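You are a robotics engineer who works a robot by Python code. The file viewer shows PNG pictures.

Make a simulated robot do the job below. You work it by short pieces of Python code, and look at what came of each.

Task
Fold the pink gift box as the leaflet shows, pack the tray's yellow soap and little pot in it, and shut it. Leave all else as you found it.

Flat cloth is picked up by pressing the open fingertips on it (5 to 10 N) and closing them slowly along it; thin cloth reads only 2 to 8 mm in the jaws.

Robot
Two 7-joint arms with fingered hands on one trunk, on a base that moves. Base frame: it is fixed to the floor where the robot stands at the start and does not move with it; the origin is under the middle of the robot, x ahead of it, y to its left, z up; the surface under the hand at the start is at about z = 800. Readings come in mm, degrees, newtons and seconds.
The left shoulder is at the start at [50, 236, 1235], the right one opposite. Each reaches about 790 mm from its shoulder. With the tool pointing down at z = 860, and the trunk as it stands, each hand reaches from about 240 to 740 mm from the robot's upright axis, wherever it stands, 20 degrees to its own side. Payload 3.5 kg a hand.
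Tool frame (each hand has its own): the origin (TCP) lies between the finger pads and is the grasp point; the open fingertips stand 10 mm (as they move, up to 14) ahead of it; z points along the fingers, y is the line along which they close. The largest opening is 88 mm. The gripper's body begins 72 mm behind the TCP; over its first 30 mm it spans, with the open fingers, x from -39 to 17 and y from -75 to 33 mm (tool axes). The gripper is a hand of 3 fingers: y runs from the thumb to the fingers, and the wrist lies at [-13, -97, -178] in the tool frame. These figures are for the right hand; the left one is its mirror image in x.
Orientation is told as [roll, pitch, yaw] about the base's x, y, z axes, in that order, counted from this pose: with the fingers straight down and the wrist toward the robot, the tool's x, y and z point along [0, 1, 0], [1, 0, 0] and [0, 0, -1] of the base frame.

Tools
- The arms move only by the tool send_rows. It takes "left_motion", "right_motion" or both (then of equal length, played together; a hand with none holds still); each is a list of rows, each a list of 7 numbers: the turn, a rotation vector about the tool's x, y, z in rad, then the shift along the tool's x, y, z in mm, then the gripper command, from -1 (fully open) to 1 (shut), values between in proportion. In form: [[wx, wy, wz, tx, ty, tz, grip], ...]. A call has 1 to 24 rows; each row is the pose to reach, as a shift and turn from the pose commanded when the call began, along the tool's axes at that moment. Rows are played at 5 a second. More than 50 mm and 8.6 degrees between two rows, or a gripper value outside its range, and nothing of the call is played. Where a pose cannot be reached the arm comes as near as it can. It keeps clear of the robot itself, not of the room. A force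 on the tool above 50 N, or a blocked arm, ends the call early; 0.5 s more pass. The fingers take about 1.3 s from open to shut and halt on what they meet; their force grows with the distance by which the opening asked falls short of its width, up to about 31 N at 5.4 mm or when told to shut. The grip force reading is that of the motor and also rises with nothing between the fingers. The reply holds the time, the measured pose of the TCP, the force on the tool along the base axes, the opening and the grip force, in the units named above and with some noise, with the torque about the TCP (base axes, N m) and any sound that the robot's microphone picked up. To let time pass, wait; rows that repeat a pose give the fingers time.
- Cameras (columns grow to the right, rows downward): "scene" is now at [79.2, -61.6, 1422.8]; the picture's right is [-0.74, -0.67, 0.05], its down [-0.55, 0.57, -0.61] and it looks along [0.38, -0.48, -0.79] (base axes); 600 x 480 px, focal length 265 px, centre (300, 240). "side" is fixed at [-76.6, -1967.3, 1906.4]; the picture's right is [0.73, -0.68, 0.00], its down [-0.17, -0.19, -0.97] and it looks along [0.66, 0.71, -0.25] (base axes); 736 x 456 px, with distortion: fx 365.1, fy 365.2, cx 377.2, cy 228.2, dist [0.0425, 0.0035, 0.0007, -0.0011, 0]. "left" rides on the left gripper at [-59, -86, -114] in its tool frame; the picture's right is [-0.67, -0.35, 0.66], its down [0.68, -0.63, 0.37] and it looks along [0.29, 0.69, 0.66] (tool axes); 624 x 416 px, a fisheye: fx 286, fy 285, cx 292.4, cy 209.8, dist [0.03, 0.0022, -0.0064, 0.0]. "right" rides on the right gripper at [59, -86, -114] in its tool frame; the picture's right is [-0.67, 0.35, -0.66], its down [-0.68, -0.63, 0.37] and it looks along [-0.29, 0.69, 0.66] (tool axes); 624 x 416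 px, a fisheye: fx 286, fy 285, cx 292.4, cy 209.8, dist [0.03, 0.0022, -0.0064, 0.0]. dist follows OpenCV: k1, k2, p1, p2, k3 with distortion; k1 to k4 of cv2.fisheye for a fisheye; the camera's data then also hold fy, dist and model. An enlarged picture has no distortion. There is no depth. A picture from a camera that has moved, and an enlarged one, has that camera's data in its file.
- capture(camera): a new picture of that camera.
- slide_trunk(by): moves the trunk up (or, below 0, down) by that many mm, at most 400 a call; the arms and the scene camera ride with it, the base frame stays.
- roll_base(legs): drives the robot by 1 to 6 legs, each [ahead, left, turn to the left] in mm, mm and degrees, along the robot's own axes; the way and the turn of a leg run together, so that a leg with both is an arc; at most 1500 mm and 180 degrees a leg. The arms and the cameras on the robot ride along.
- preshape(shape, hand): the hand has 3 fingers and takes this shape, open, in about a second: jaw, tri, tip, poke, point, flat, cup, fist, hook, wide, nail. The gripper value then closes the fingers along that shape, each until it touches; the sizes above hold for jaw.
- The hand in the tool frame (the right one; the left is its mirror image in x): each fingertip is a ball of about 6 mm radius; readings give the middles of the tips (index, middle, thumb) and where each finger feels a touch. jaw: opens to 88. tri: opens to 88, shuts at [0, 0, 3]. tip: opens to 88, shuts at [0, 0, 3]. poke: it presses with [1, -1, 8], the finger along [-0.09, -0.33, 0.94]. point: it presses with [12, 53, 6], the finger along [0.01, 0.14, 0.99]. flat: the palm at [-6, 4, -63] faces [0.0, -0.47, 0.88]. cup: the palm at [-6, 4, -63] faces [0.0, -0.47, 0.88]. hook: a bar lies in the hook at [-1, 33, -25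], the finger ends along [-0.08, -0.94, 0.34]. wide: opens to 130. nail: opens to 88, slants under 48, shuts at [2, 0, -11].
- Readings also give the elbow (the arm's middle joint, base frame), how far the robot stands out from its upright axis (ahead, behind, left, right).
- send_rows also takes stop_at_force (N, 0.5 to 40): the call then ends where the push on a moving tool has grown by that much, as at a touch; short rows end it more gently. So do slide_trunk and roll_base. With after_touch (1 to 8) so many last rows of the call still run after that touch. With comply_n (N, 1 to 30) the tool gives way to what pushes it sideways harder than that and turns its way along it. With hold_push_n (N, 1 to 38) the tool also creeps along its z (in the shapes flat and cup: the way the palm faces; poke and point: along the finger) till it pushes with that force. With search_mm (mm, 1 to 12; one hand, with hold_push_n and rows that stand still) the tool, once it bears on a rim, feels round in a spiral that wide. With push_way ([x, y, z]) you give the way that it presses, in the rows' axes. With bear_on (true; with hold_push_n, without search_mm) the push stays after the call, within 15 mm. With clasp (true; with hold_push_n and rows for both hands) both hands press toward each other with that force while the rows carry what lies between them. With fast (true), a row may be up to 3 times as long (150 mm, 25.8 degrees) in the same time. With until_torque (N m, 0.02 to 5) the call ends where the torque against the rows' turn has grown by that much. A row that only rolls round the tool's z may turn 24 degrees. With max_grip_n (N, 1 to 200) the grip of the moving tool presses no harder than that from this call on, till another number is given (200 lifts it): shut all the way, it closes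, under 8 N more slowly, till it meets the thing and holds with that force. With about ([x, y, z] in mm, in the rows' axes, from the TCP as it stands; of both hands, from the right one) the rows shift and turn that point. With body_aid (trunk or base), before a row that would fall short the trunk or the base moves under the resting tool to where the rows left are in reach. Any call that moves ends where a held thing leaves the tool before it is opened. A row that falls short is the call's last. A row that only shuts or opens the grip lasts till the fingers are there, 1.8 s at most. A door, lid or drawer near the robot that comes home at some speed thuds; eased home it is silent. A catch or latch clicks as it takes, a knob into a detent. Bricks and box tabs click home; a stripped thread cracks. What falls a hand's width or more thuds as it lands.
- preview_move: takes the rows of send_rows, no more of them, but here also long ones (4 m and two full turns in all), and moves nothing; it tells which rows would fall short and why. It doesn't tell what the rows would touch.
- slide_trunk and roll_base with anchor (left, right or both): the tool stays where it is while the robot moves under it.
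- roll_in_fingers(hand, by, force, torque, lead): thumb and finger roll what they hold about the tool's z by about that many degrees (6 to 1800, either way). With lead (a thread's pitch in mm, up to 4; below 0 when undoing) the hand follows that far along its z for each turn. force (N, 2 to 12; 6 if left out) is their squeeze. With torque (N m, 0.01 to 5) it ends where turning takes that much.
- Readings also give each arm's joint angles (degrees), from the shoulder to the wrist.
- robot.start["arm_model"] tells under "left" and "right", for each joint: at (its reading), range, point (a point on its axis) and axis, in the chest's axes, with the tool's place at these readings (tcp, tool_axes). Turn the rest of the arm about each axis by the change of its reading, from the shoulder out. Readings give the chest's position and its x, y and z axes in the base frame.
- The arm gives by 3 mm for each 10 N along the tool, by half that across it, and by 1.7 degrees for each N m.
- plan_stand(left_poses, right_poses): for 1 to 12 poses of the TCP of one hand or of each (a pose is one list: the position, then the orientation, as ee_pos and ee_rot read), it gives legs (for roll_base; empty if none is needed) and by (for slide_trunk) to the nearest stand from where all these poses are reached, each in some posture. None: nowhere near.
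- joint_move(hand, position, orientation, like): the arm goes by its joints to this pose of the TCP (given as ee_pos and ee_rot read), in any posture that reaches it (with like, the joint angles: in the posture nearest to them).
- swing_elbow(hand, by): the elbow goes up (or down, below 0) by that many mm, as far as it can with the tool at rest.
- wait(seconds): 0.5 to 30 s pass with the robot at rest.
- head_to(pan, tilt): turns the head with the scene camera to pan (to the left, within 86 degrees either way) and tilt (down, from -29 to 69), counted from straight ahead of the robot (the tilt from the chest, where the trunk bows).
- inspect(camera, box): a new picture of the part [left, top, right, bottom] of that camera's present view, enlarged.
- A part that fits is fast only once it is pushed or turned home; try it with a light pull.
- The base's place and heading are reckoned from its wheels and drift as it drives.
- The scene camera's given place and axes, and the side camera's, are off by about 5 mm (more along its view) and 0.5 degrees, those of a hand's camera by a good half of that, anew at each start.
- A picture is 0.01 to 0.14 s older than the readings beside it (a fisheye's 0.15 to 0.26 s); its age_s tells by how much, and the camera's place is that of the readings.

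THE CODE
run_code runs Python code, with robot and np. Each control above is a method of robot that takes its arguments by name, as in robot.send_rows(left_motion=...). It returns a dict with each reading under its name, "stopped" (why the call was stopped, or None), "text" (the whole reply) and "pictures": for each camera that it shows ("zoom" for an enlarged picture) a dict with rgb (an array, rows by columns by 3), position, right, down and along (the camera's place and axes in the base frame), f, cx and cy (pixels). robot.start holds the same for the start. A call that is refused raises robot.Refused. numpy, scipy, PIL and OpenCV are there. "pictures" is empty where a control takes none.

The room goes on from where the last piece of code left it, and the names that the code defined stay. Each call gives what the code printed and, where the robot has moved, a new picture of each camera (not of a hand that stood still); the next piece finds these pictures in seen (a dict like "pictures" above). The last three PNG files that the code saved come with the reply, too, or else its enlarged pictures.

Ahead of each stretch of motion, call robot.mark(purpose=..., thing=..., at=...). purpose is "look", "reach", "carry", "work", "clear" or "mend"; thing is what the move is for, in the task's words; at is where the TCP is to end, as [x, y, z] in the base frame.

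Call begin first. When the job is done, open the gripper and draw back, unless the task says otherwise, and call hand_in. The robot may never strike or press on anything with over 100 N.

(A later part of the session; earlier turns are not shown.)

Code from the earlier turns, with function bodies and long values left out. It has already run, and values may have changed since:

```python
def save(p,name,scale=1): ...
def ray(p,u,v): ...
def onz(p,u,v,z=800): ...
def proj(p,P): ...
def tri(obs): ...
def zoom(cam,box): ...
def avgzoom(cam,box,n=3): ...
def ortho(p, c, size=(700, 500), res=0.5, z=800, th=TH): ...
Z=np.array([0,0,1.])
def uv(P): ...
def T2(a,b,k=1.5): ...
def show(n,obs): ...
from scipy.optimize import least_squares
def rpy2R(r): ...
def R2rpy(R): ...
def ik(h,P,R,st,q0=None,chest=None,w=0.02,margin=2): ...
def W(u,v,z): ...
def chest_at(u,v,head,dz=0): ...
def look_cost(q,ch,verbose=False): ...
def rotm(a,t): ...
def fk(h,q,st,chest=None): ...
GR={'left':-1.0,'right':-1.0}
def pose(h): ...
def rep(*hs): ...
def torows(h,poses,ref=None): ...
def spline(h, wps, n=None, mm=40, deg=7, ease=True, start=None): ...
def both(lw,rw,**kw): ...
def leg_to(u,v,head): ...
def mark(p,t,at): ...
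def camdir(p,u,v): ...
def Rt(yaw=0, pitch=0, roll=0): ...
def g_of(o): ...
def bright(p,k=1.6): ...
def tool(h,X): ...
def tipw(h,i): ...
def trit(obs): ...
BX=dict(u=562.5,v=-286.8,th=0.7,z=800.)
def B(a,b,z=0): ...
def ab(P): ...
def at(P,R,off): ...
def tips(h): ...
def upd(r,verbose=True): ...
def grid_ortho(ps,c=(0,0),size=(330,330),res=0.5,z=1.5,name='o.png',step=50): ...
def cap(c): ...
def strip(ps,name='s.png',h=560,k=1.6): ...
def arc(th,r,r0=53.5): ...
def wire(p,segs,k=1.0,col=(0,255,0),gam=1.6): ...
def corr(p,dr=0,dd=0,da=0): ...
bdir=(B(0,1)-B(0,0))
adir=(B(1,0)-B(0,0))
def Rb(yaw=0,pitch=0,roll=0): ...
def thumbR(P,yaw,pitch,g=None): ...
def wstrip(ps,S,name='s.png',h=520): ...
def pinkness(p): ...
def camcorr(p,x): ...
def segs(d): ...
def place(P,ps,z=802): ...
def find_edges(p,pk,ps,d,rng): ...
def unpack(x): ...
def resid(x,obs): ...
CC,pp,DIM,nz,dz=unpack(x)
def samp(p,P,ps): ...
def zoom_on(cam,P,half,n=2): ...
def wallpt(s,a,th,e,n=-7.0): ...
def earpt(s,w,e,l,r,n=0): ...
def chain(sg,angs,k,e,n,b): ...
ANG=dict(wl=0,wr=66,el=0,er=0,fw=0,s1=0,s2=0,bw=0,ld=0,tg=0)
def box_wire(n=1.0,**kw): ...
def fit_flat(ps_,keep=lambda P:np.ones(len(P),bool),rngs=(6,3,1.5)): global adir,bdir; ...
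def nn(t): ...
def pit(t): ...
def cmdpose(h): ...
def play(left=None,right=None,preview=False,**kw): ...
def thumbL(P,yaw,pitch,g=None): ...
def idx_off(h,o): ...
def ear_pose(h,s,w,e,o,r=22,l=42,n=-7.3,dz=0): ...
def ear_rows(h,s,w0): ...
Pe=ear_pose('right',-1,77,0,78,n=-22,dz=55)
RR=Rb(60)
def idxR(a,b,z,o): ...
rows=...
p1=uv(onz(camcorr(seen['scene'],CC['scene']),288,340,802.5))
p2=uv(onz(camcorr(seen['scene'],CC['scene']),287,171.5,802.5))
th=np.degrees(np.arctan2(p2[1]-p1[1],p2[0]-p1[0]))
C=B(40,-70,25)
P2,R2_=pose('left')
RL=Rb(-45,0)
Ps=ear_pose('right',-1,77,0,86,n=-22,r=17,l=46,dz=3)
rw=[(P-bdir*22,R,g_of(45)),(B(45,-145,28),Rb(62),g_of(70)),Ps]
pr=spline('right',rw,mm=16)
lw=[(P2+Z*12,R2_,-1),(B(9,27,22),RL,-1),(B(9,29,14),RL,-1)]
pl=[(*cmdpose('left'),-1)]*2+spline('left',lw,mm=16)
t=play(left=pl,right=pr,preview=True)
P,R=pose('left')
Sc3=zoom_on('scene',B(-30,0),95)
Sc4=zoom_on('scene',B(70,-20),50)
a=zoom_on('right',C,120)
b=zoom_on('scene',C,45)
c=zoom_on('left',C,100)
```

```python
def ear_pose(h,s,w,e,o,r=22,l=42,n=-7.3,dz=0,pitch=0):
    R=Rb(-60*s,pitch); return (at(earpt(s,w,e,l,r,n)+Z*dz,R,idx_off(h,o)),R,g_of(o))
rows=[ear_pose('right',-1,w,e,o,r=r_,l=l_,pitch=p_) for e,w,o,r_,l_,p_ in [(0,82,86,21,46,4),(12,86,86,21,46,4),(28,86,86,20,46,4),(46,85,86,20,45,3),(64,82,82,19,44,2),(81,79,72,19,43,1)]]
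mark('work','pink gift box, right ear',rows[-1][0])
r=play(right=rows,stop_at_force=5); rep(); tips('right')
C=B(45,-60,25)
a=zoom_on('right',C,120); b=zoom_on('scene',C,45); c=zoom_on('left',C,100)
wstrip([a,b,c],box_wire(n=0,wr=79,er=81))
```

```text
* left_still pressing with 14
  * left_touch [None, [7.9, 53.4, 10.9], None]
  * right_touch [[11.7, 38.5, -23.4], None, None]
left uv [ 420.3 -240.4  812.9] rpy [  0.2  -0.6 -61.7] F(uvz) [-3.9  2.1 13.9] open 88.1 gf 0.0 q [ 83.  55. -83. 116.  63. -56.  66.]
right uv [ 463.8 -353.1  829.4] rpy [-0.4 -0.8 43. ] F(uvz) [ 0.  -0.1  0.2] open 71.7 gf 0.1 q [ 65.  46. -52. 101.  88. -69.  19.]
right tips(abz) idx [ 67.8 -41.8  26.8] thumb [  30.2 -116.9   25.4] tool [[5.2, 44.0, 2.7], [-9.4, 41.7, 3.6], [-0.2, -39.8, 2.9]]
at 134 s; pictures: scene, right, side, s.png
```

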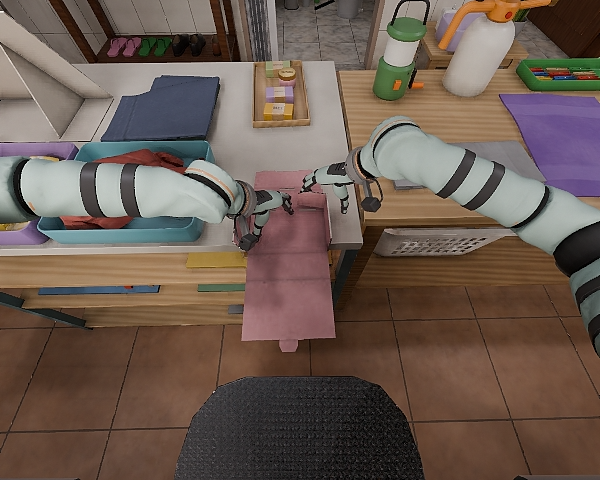

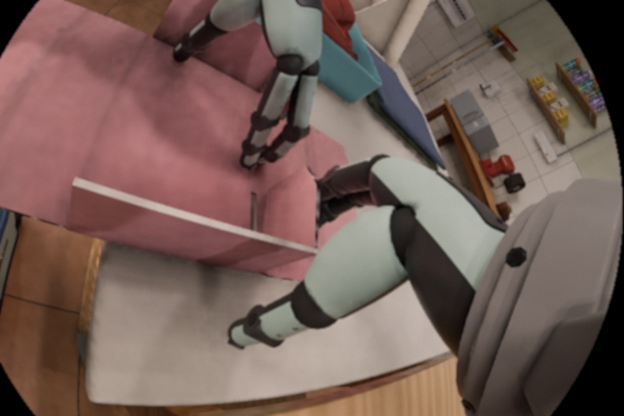

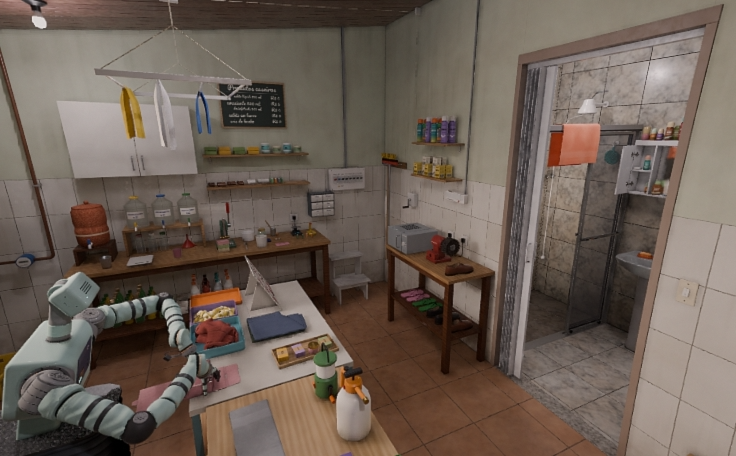

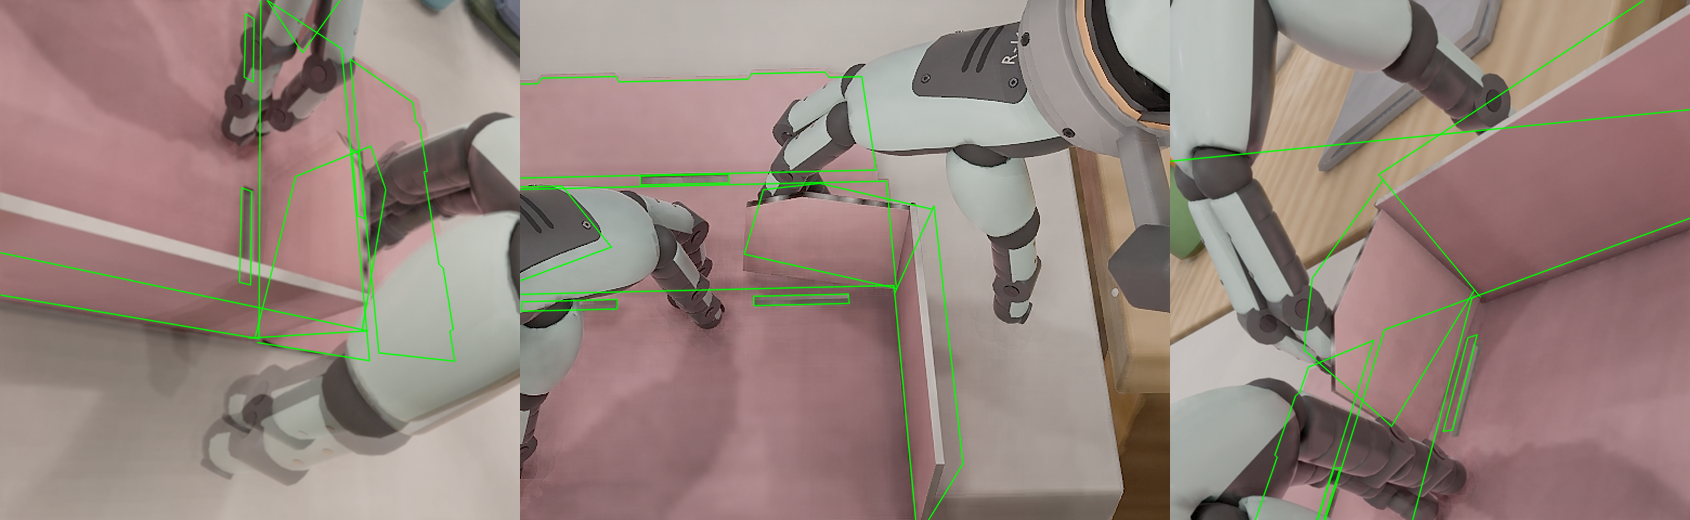

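```python
rows=[ear_pose('right',-1,w,e,o,r=r_,l=42) for e,w,o,r_ in [(96,78,61,20),(112,77,51,21),(127,78,43,22),(138,80,37,22),(145,82,33,22)]]
mark('work','pink gift box, right ear',rows[-1][0])
r=play(right=rows+[rows[-1]]*2); rep(); tips('right')
C=B(30,-60,25)
a=zoom_on('right',C,120,1); b=zoom_on('scene',C,45,1); c=zoom_on('left',C,100,1)
wstrip([a,b,c],box_wire(n=0,wr=88,er=152))
```

```text
* left_mean force [-2.32, 3.11, 13.12]
  * left_still pressing with 14
  * left_touch [None, [8.0, 53.0, 9.0], [-0.1, -49.6, 6.6]]
  * right_mean force [-0.21, -1.1, 0.43]
  * right_touch [None, [-11.2, 16.2, 0.8], [3.5, 1.3, -1.5]]
left uv [ 421.9 -241.5  811.1] rpy [  0.3  -0.5 -61.7] F(uvz) [-2.   3.3 13.4] open 87.5 gf 0.1 q [ 83.  55. -83. 116.  63. -56.  66.]
right uv [ 429.8 -348.4  829.1] rpy [-0.2  0.  43.4] F(uvz) [-2.2 -5.7  0. ] open 25.0 gf 23.1 q [ 64.  48. -54. 108.  85. -70.  26.]
right tips(abz) idx [ 20.7 -61.9  25.4] thumb [ 14.5 -79.2  31.2] tool [[3.8, 15.8, 3.2], [-9.3, 19.5, 1.0], [0.5, -2.3, -2.6]]
at 136 s; pictures: scene, right, side, s.png
```

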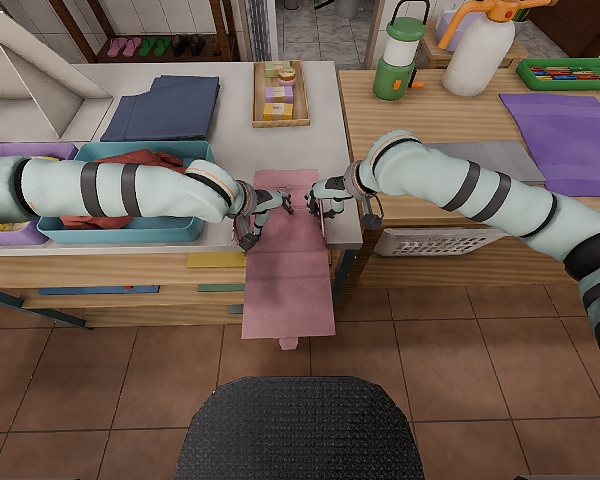

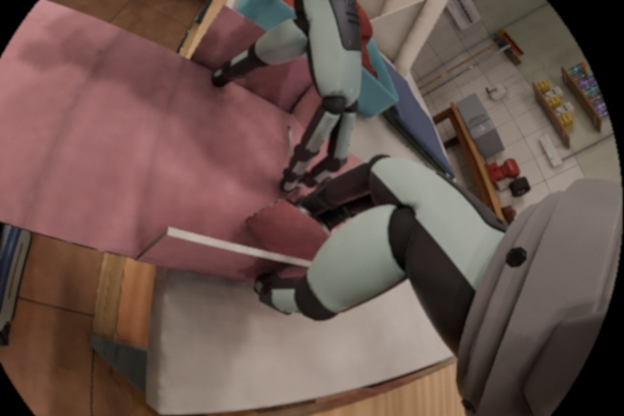

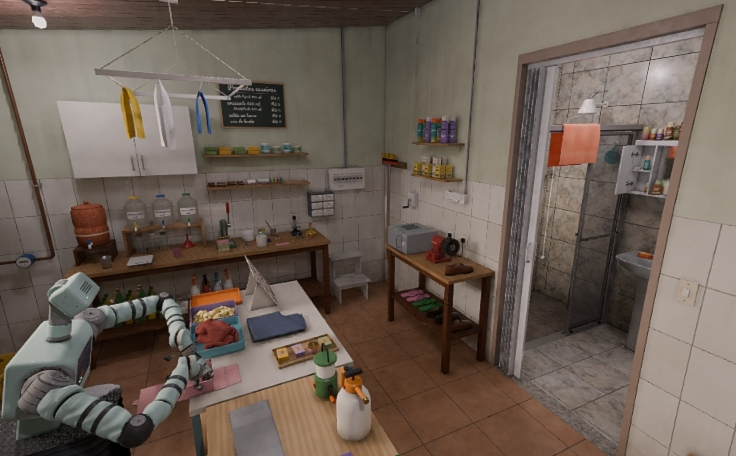

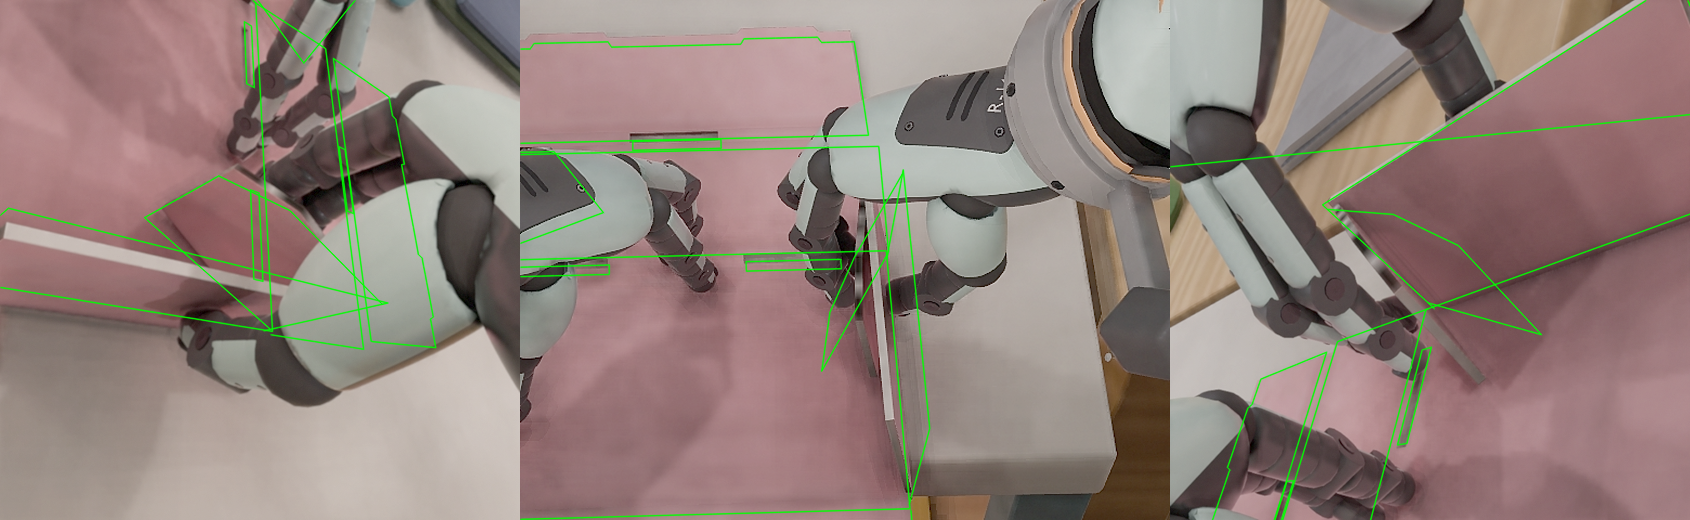

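```python
P,R=cmdpose('right')
rows=[(P,R,g_of(44)),ear_pose('right',-1,79,140,48),ear_pose('right',-1,78,128,58,dz=3),ear_pose('right',-1,77,114,68,dz=10),ear_pose('right',-1,77,98,76,dz=22),ear_pose('right',-1,77,86,82,dz=38,n=-9),ear_pose('right',-1,77,84,86,dz=50,n=-9)]
mark('clear','pink gift box, right ear',rows[-1][0])
play(right=rows); rep(); tips('right')
Sc3=zoom_on('scene',B(-30,0),95); Sc4=zoom_on('scene',B(70,-20),50)
fit_flat([Sc3,Sc4],lambda P:(abs(P[:,1])<83)&(P[:,0]>-120))
C=B(45,-60,25)
a=zoom_on('right',C,120); b=zoom_on('scene',C,45); c=zoom_on('left',C,100)
wstrip([a,b,c],box_wire(n=0,wr=75,er=90))
```

```text
* left_still pressing with 14
  * left_touch [None, [7.6, 52.8, 9.3], None]
left uv [ 423.6 -240.1  810.9] rpy [  0.2  -0.7 -61.2] F(uvz) [ 2.3  2.8 13.2] open 87.8 gf 0.1 q [ 83.  55. -83. 116.  63. -56.  67.]
right uv [ 460.3 -363.1  886.8] rpy [-0.2 -0.1 43.4] F(uvz) [-0.4 -0.4 -0.6] open 82.3 gf 0.2 q [ 71.  51. -51. 104.  97. -74.  22.]
right tips(abz) idx [ 65.2 -49.7  83.2] thumb [  22.1 -134.8   84.2] tool [[5.1, 46.3, 3.2], [-9.7, 48.3, 3.6], [0.1, -48.9, 2.0]]
fit [ 416.7 -270.6    1.1] [28, 38] 0.27
at 140 s; pictures: scene, right, side, s.png
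```

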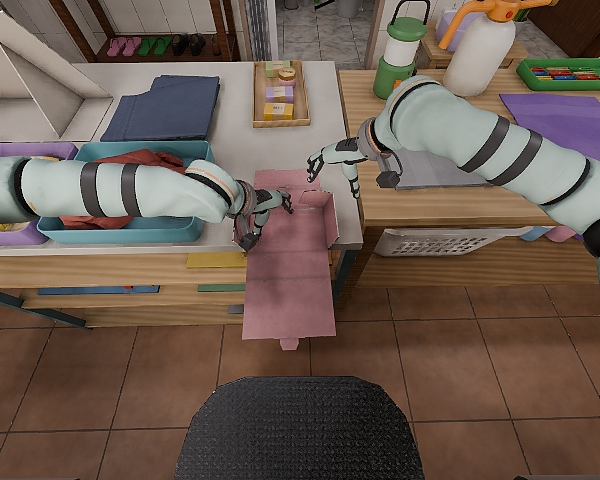

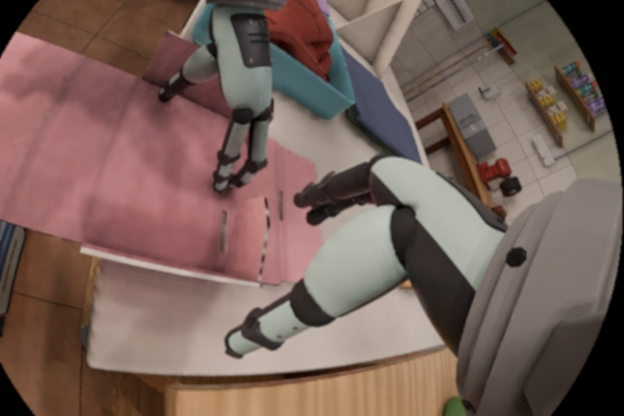

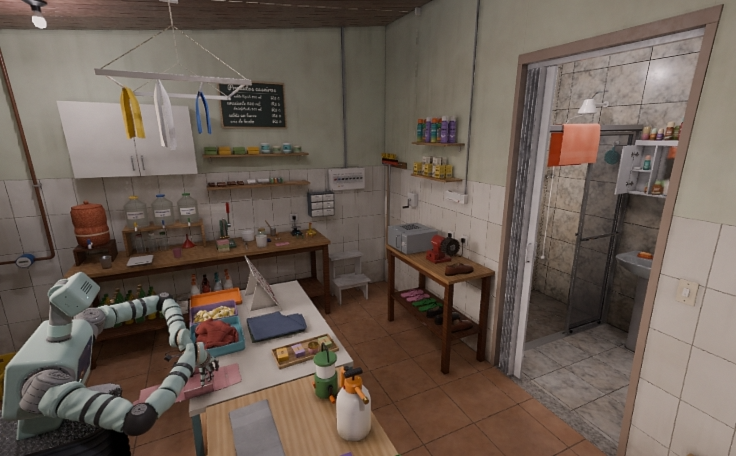

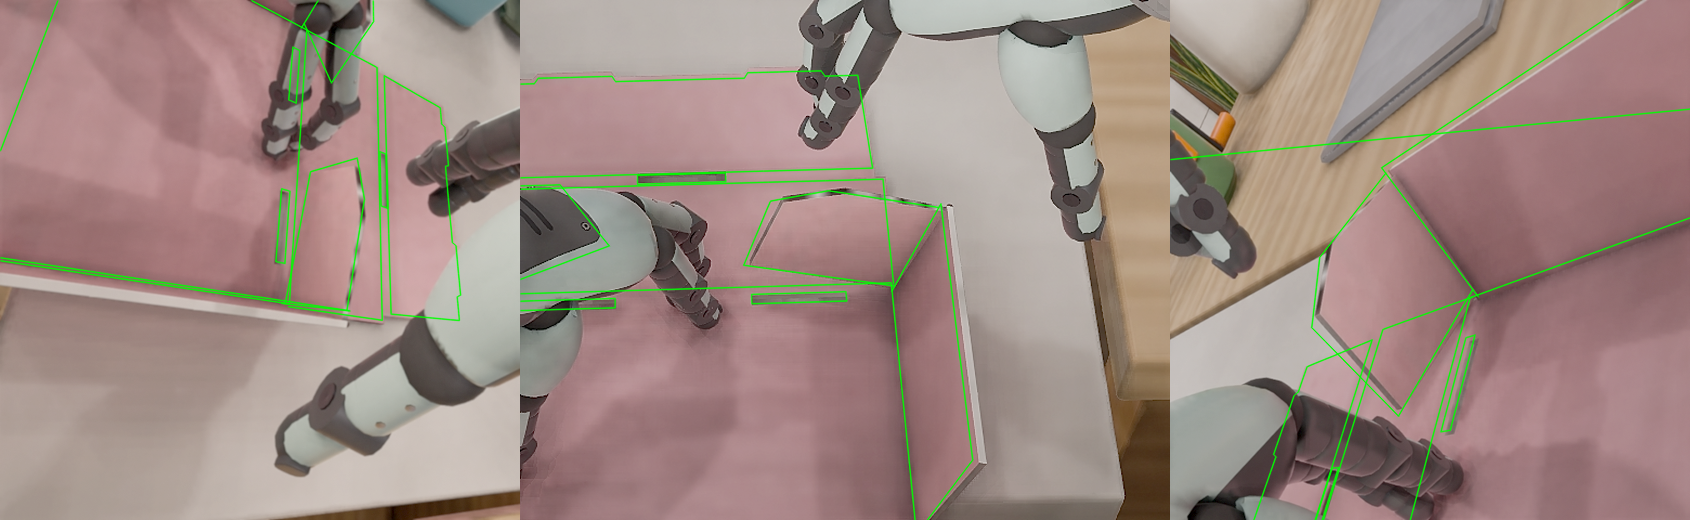

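```python
ANG.update(wr=71,er=90,wl=67.5,el=85)
def fingers(h,P,yaw,pitch,o):
    R=Rb(yaw,pitch); return (at(P,R,[-2.3 if h=='right' else 2.3,o/2+5.5,3.]),R,g_of(o))
def thumb(h,P,yaw,pitch,o):
    R=Rb(yaw,pitch); return (at(P,R,[0,-o/2-6,1.5]),R,g_of(o))
def tipsof(h,w):
    o=44*(1-w[2]); return ab(w[0]+w[1]@np.array([0,o/2+5.5,3])),ab(w[0]+w[1]@np.array([0,-o/2-6,1.5]))
P,R=pose('left')
lw=[(P+Z*14,R,-1),thumb('left',B(-70,66,22),-38,6,88),thumb('left',B(-87,70,13),-33,10,88)]
rw=[fingers('right',B(130,-40,85),35,-8,60),fingers('right',B(186,-27,48),10,-20,36)]
pl,pr=both(lw,rw,mm=28); print(len(pl))
for l_,r_ in zip(pl,pr): print(*tipsof('left',l_),'|',*tipsof('right',r_))
t=play(left=pl,right=pr,preview=True)
t=play(right=[rw[-1],fingers('right',B(182,-27,24),10,-20,36)],preview=True)
```

```text
9
[42.5 -4.6 16.9] [-28.   65.6  17.2] | [ 78.9 -48.4  85.2] [  26.  -124.3   89. ]
[42.6 -4.4 22.5] [-28.3  65.5  22.4] | [ 92.9 -45.2  86.1] [  36.9 -111.4   92.4]
[38.2 -3.  25.3] [-34.5  64.8  23.1] | [107.8 -42.1  86. ] [ 49.9 -97.6  94.7]
[27.9 -0.9 27.8] [-46.8  64.7  23.2] | [123.  -39.1  85.3] [ 64.8 -83.7  96.1]
[15.9  2.  29.7] [-60.7  65.2  22.8] | [137.9 -36.2  83.2] [ 81.  -70.7  96.2]
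[ 7.5  5.4 31. ] [-70.8  66.1  21.8] | [152.  -33.   76.7] [ 97.5 -58.7  91.8]
[ 2.3  9.1 31.2] [-77.7  67.2  19.5] | [164.7 -30.   67.6] [113.7 -48.2  84.1]
[-1.8 12.9 30.2] [-83.1  68.6  16.3] | [176.  -27.2  57.5] [128.8 -39.4  74.9]
[-4.6 16.5 28.8] [-87.  70.  13.] | [185.6 -24.7  48. ] [142.1 -32.4  65.7]
every row is in reach
every row is in reach
at 140 s; pictures: scene, side
```

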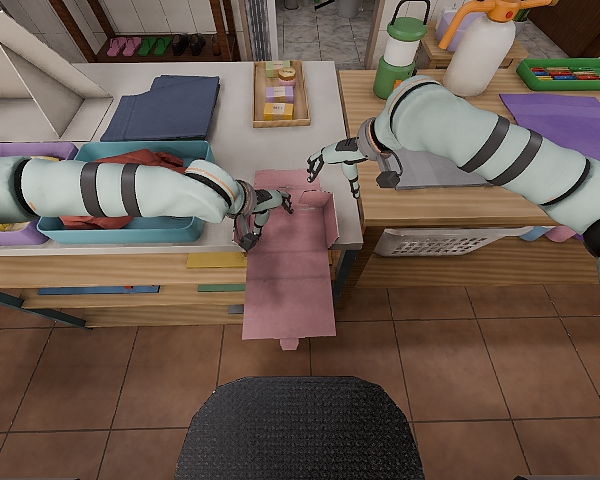

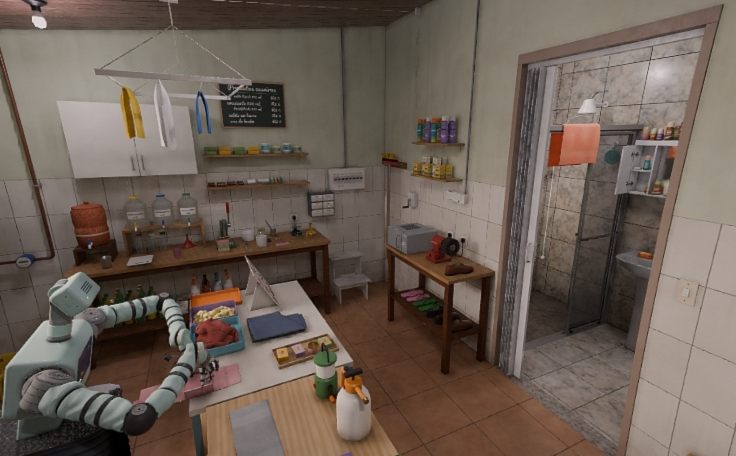

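```python
rw=[fingers('right',B(130,-36,85),35,-8,60),fingers('right',B(186,-18,48),8,-20,36)]
pl,pr=both(lw,rw,mm=28)
mark('reach','pink gift box, front wall',rw[-1][0])
pl+=[thumb('left',B(-87,70,z_),-33,10,88) for z_ in (9,6,3.5,1.5)]
play(left=pl,right=pr); rep(); tips('left'); tips('right')
a=zoom_on('side',B(60,0,20),35); b=zoom_on('scene',B(60,0,20),60); c=zoom_on('right',B(150,-20,30),130)
strip([a,b,c],h=480)
```

```text
left uv [ 368.6 -228.6  812.5] rpy [ -0.2  -8.3 -49.6] F(uvz) [-1.1 -0.   0.4] open 87.7 gf 0.1 q [ 72.  57. -80. 133.  43. -75.  97.]
right uv [ 581.5 -285.8  858.4] rpy [ 0.3 20.3 -8.5] F(uvz) [-0.1  0.1 -0.4] open 35.5 gf 0.0 q [ 95.  14. -64.  40.  95. -90.  62.]
left tips(abz) idx [-9.3 11.7 18. ] thumb [-88.4  69.6   3.8] tool [[-5.2, 49.3, 1.1], [9.2, 50.1, 3.2], [-0.2, -49.7, 1.0]]
right tips(abz) idx [185.2 -10.1  46.4] thumb [140.7 -21.5  63.3] tool [[5.2, 24.3, 3.3], [-8.6, 24.0, 2.7], [0.0, -24.3, 3.2]]
at 143 s; pictures: scene, right, left, side, s.png
```

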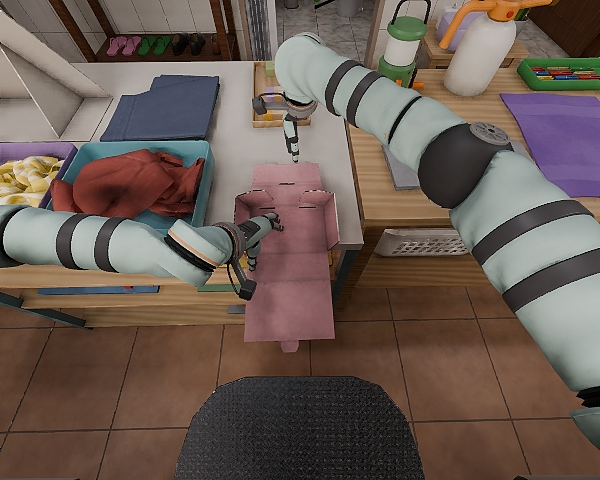

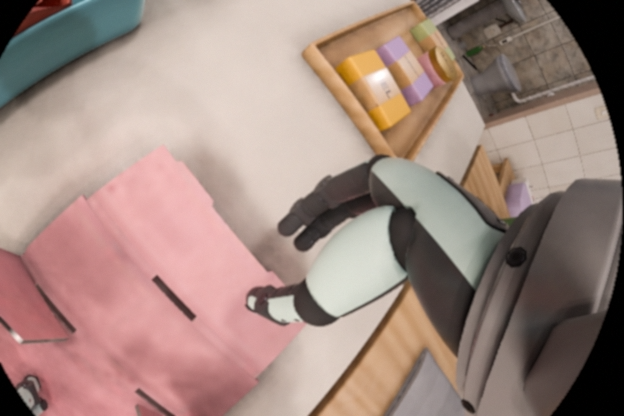

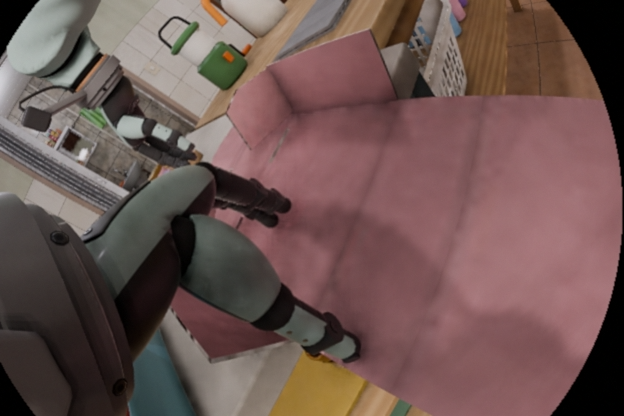

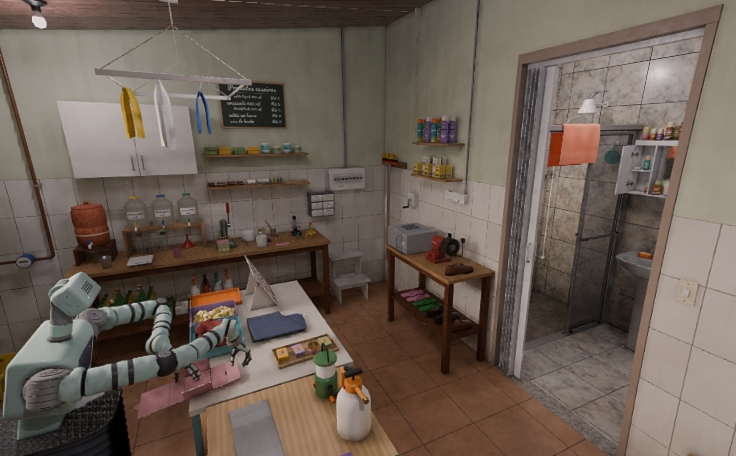

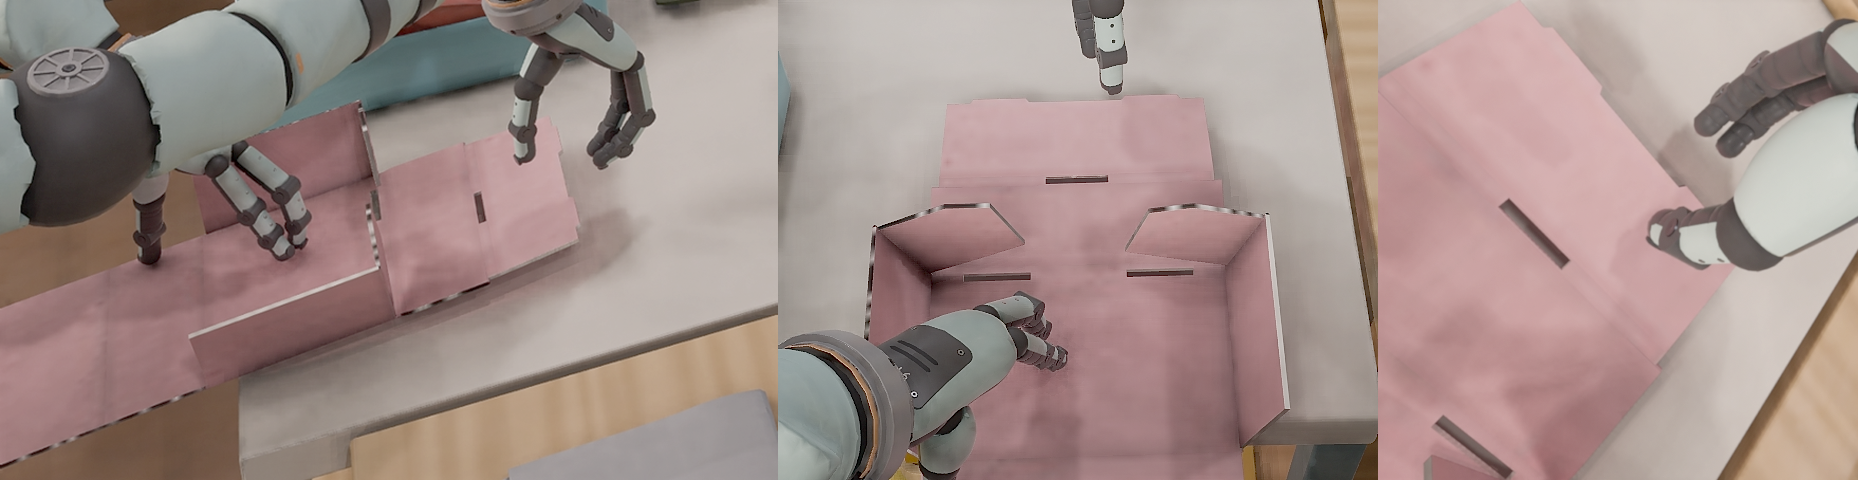

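```python
def trib(obs): X,e=tri(obs); return ab(X),e
kb=480/b['rgb'].shape[0]; kc=480/c['rgb'].shape[0]
print('left tip corner',trib([(b,(948-778)/kb,104/kb),(c,(1524-1378)/kc,1/kc)]))
print('right tab inner corner',trib([(b,(1125-778)/kb,95.5/kb),(c,(1679-1378)/kc,186/kc)]))
print('left tab inner corner',trib([(b,(1026-778)/kb,98/kb),(c,(1605-1378)/kc,84/kc)]))
print('top slot right end',trib([(b,(1108-778)/kb,179/kb),(c,(1567-1378)/kc,263/kc)]),'left end',trib([(b,(1046-778)/kb,181/kb),(c,(1504-1378)/kc,203/kc)]))
```

```text
left tip corner (array([163.5,  73.3,  26.7]), [0.9, 0.9])
right tab inner corner (array([162.9, -28.9,  29.2]), [1.8, 1.8])
left tab inner corner (array([166.8,  28. ,  27. ]), [0.2, 0.2])
top slot right end (array([109.7, -18.6,  18.5]), [0.1, 0.1]) left end (array([108.9,  16.5,  19.2]), [0.3, 0.3])
at 143 s; pictures: none, as the robot has not moved
```

```python
pl=[thumb('left',B(-87,70,z_),-33,10,88) for z_ in (0.7,-0.3)]
pr=[fingers('right',B(a_,-18,z_),8,p_,36) for a_,z_,p_ in [(184,38,-21),(180,25,-23),(174,18.5,-23),(164,17.5,-23),(155,17.5,-23),(151,19,-23),(150,22,-23)]]
mark('work','pink gift box, front wall',pr[-1][0])
play(right=pr,preview=True)
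play(left=pl,right=pr); rep(); tips('right')
a=zoom_on('side',B(100,0,20),25,1); b=zoom_on('scene',B(100,0,20),45,1); c=zoom_on('right',B(150,-20,30),100,1)
strip([a,b,c],h=480)
```

```text
every row is in reach
  * left_touch [None, [12.7, 50.9, 10.1], None]
  * right_touch [[7.7, 26.3, -15.2], None, None]
left uv [ 369.6 -228.1  810.2] rpy [  0.3 -10.  -49.2] F(uvz) [-0.7 -0.8  1.6] open 87.8 gf 0.1 q [ 71.  58. -80. 134.  40. -76.  98.]
right uv [ 547.  -286.9  832.3] rpy [ 0.1 23.  -8. ] F(uvz) [ 1.3 -0.5  0.1] open 36.0 gf 0.1 q [ 91.  19. -65.  53.  96. -94.  70.]
right tips(abz) idx [150.1 -10.6  19.3] thumb [106.2 -22.2  39. ] tool [[5.2, 24.3, 3.3], [-8.6, 24.0, 2.7], [0.0, -24.9, 2.8]]
at 145 s; pictures: scene, right, side, s.png
```

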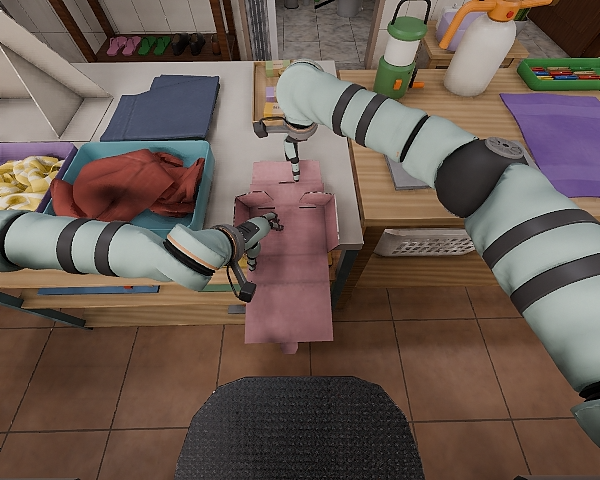

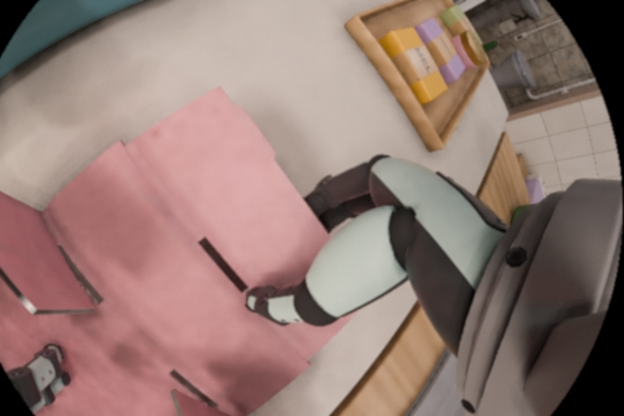

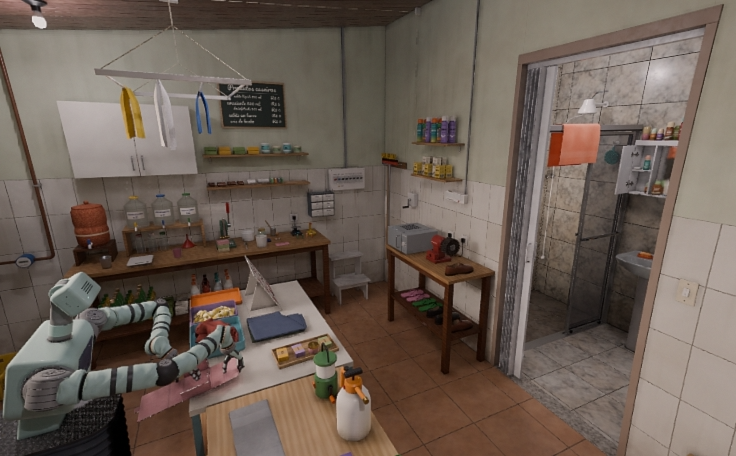

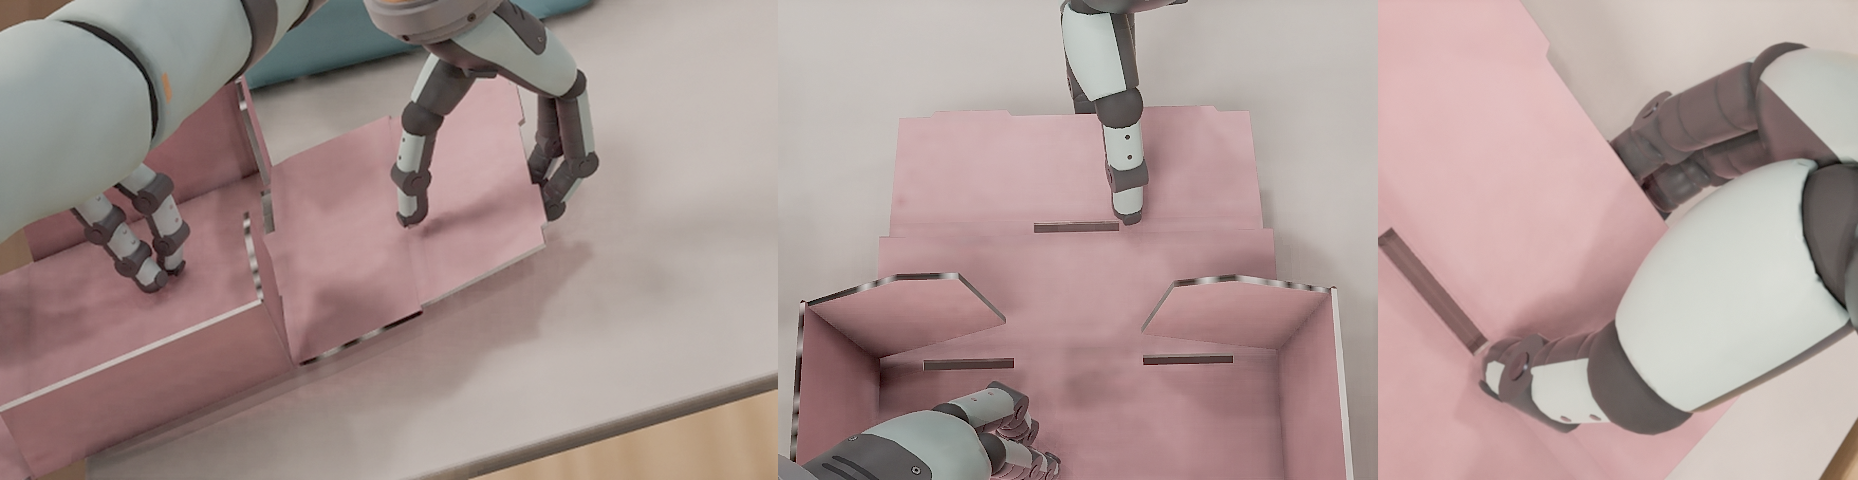

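```python
pl=[fingers('left',B(-6.5,16,z_),-33,p_,88) for z_,p_ in [(15,6.5),(12.5,2),(10.5,-2),(9.5,-3)]]
pr=[fingers('right',B(a_,-18,z_),8,-23,36) for a_,z_ in [(149.5,22),(149,22),(148.5,22),(148,22)]]
mark('work','pink gift box, floor held down',pl[-1][0])
play(left=pl,right=pr)
P,R=pose('left')
play(left=[(P-Z*d,R,-1) for d in (1,2,2)],hold_push_n=18,bear_on=True); rep(); tips('left'); tips('right')
Sc3=zoom_on('scene',B(-60,0),95); Sc4=zoom_on('scene',B(20,-20),50)
fit_flat([Sc3,Sc4],lambda P:(abs(P[:,1])<83)&(P[:,0]>-120)&(P[:,0]<55))
C=B(90,-10,20)
a=zoom_on('side',C,28,1); b=zoom_on('scene',C,50,1); c=zoom_on('right',C,140,1)
wstrip([b,c],box_wire(fw=12,s1=7,s2=7),h=560); strip([a],'a.png')
```

```text
* left_touch [None, [12.9, 53.0, 9.9], None]
  * right_touch [[7.4, 26.2, -12.1], None, None]
  * left_still pressing with 18
  * left_touch [None, [7.7, 52.4, 8.8], None]
  * right_touch [[6.6, 26.2, -8.9], None, None]
left uv [ 366.3 -230.9  812.9] rpy [  0.    1.4 -49.2] F(uvz) [ 0.4  0.8 11.4] open 86.9 gf 0.0 q [ 80.  55. -82. 129.  60. -77.  94.]
right uv [ 544.2 -286.4  837.3] rpy [-0.3 23.2 -8.4] F(uvz) [ 1.1 -0.5 -1.5] open 36.1 gf 0.1 q [ 91.  19. -65.  54.  96. -95.  72.]
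left tips(abz) idx [-11.1   9.5  10.1] thumb [-91.5  67.4  12.6] tool [[-5.2, 49.3, 1.1], [9.5, 50.1, 3.4], [-0.2, -49.7, 1.0]]
right tips(abz) idx [146.6  -9.2  24.5] thumb [103.4 -21.4  44. ] tool [[6.2, 23.7, 3.2], [-8.6, 24.0, 2.7], [0.0, -24.9, 2.8]]
Traceback (most recent call last):
  File "code75", line 9, in <module>
    fit_flat([Sc3,Sc4],lambda P:(abs(P[:,1])<83)&(P[:,0]>-120)&(P[:,0]<55))
    ~~~~~~~~^^^^^^^^^^^^^^^^^^^^^^^^^^^^^^^^^^^^^^^^^^^^^^^^^^^^^^^^^^^^^^^
  File "code51", line 41, in fit_flat
    s=least_squares(f,x,loss='soft_l1',f_scale=0.5); x=s.x
  File "code51", line 40, in f
    return np.concatenate(r)
           ~~~~~~~~~~~~~~^^^
ValueError: need at least one array to concatenate
at 148 s; pictures: scene, right, left, side, 606_zoom.png, 608_zoom.png, 609_zoom.png
```

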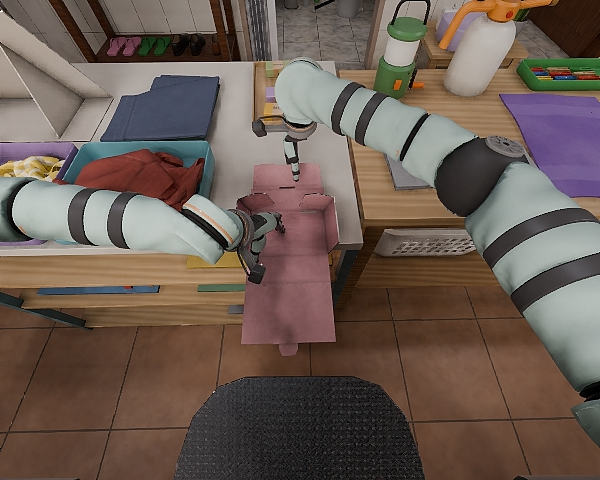

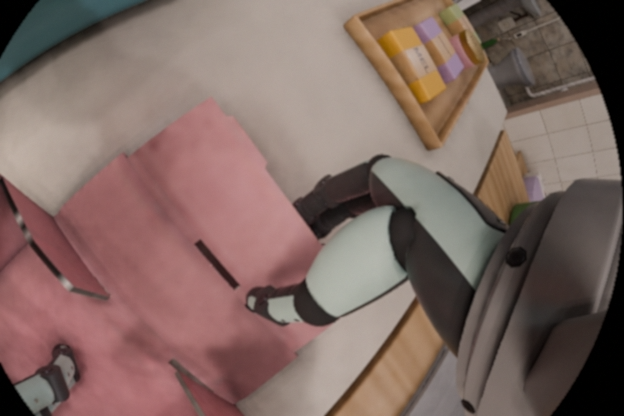

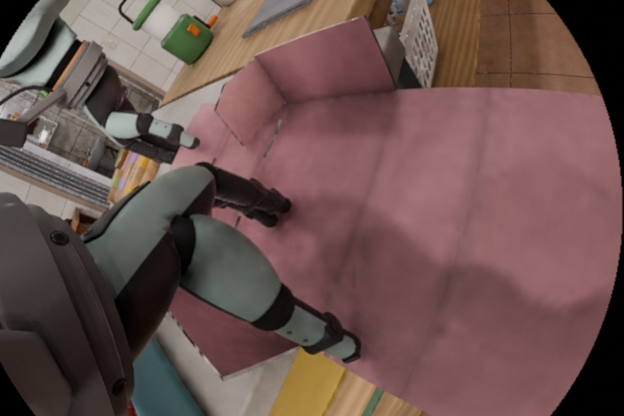

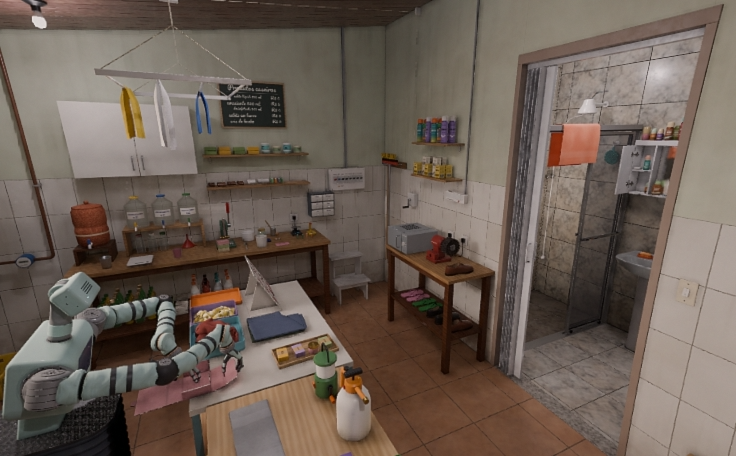

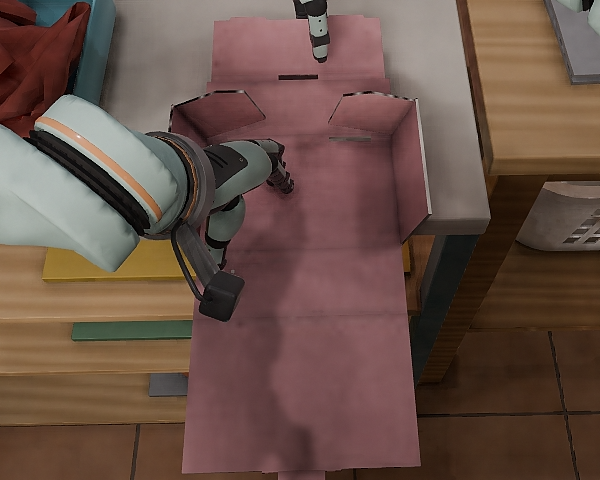

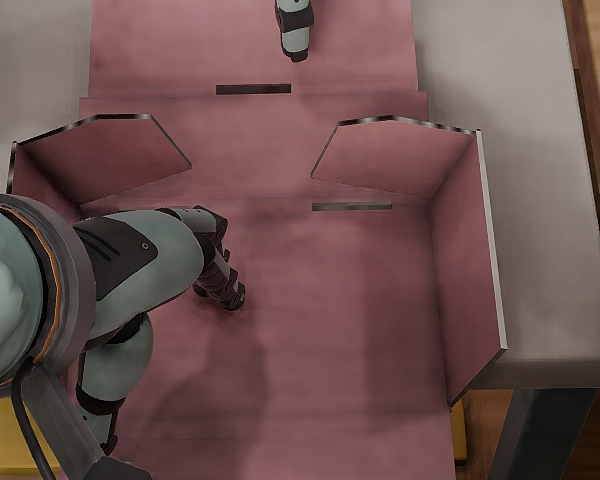

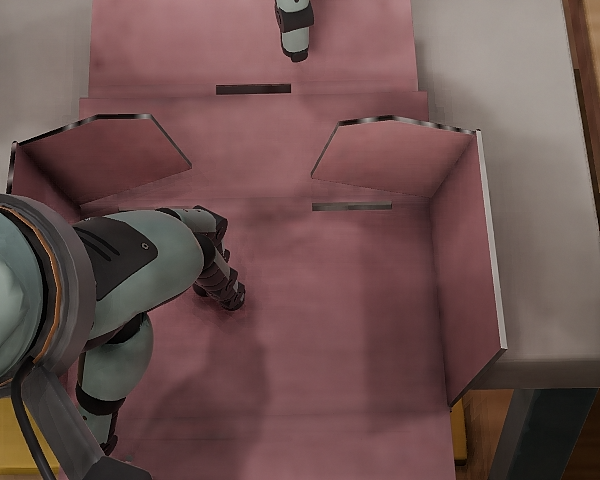

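```python
def fit_pts(obs):
    def f(x):
        BX.update(u=x[0],v=x[1],th=x[2]); return np.concatenate([(proj(p,B(*q))-np.array(px))*np.linalg.norm(B(*q)-p['position'])/p['f'] for p,px,q in obs])
    s=least_squares(f,[BX['u'],BX['v'],BX['th']]); f(s.x); print('pose',s.x,np.abs(s.fun).max().round(1))
    global adir,bdir; bdir=(B(0,1)-B(0,0)); adir=(B(1,0)-B(0,0))
fit_pts([(Sc4,(352.5,206),(50.45,-44.9,2)),(Sc4,(450,408),(-56.8,-81.5,2)),(Sc3,(419.5,466),(-222.9,-81.7,2)),(Sc3,(182.5,473),(-222.9,81.7,2))])
tips('left'); tips('right'); print('table edge at a',ab(W(376.4,BX['v'],800)))
C=B(90,-10,20)
a=zoom_on('side',C,28,1); b=zoom_on('scene',C,50,1); c=zoom_on('right',C,140,1)
wstrip([b,c],box_wire(fw=12,s1=7,s2=7),h=560); strip([a],'a.png')
```

```text
pose [ 408.  -271.7    0.6] 1.7
left tips(abz) idx [-2.4 10.5 10.1] thumb [-83.4  67.7  12.6] tool [[-5.2, 49.3, 1.1], [9.5, 50.1, 3.4], [-0.2, -49.7, 1.0]]
right tips(abz) idx [155.5  -6.8  24.5] thumb [112.4 -19.5  44. ] tool [[6.2, 23.7, 3.2], [-8.6, 24.0, 2.7], [0.0, -24.9, 2.8]]
table edge at a [-31.6   0.3  -0.5]
at 148 s; pictures: s.png, a.png
```

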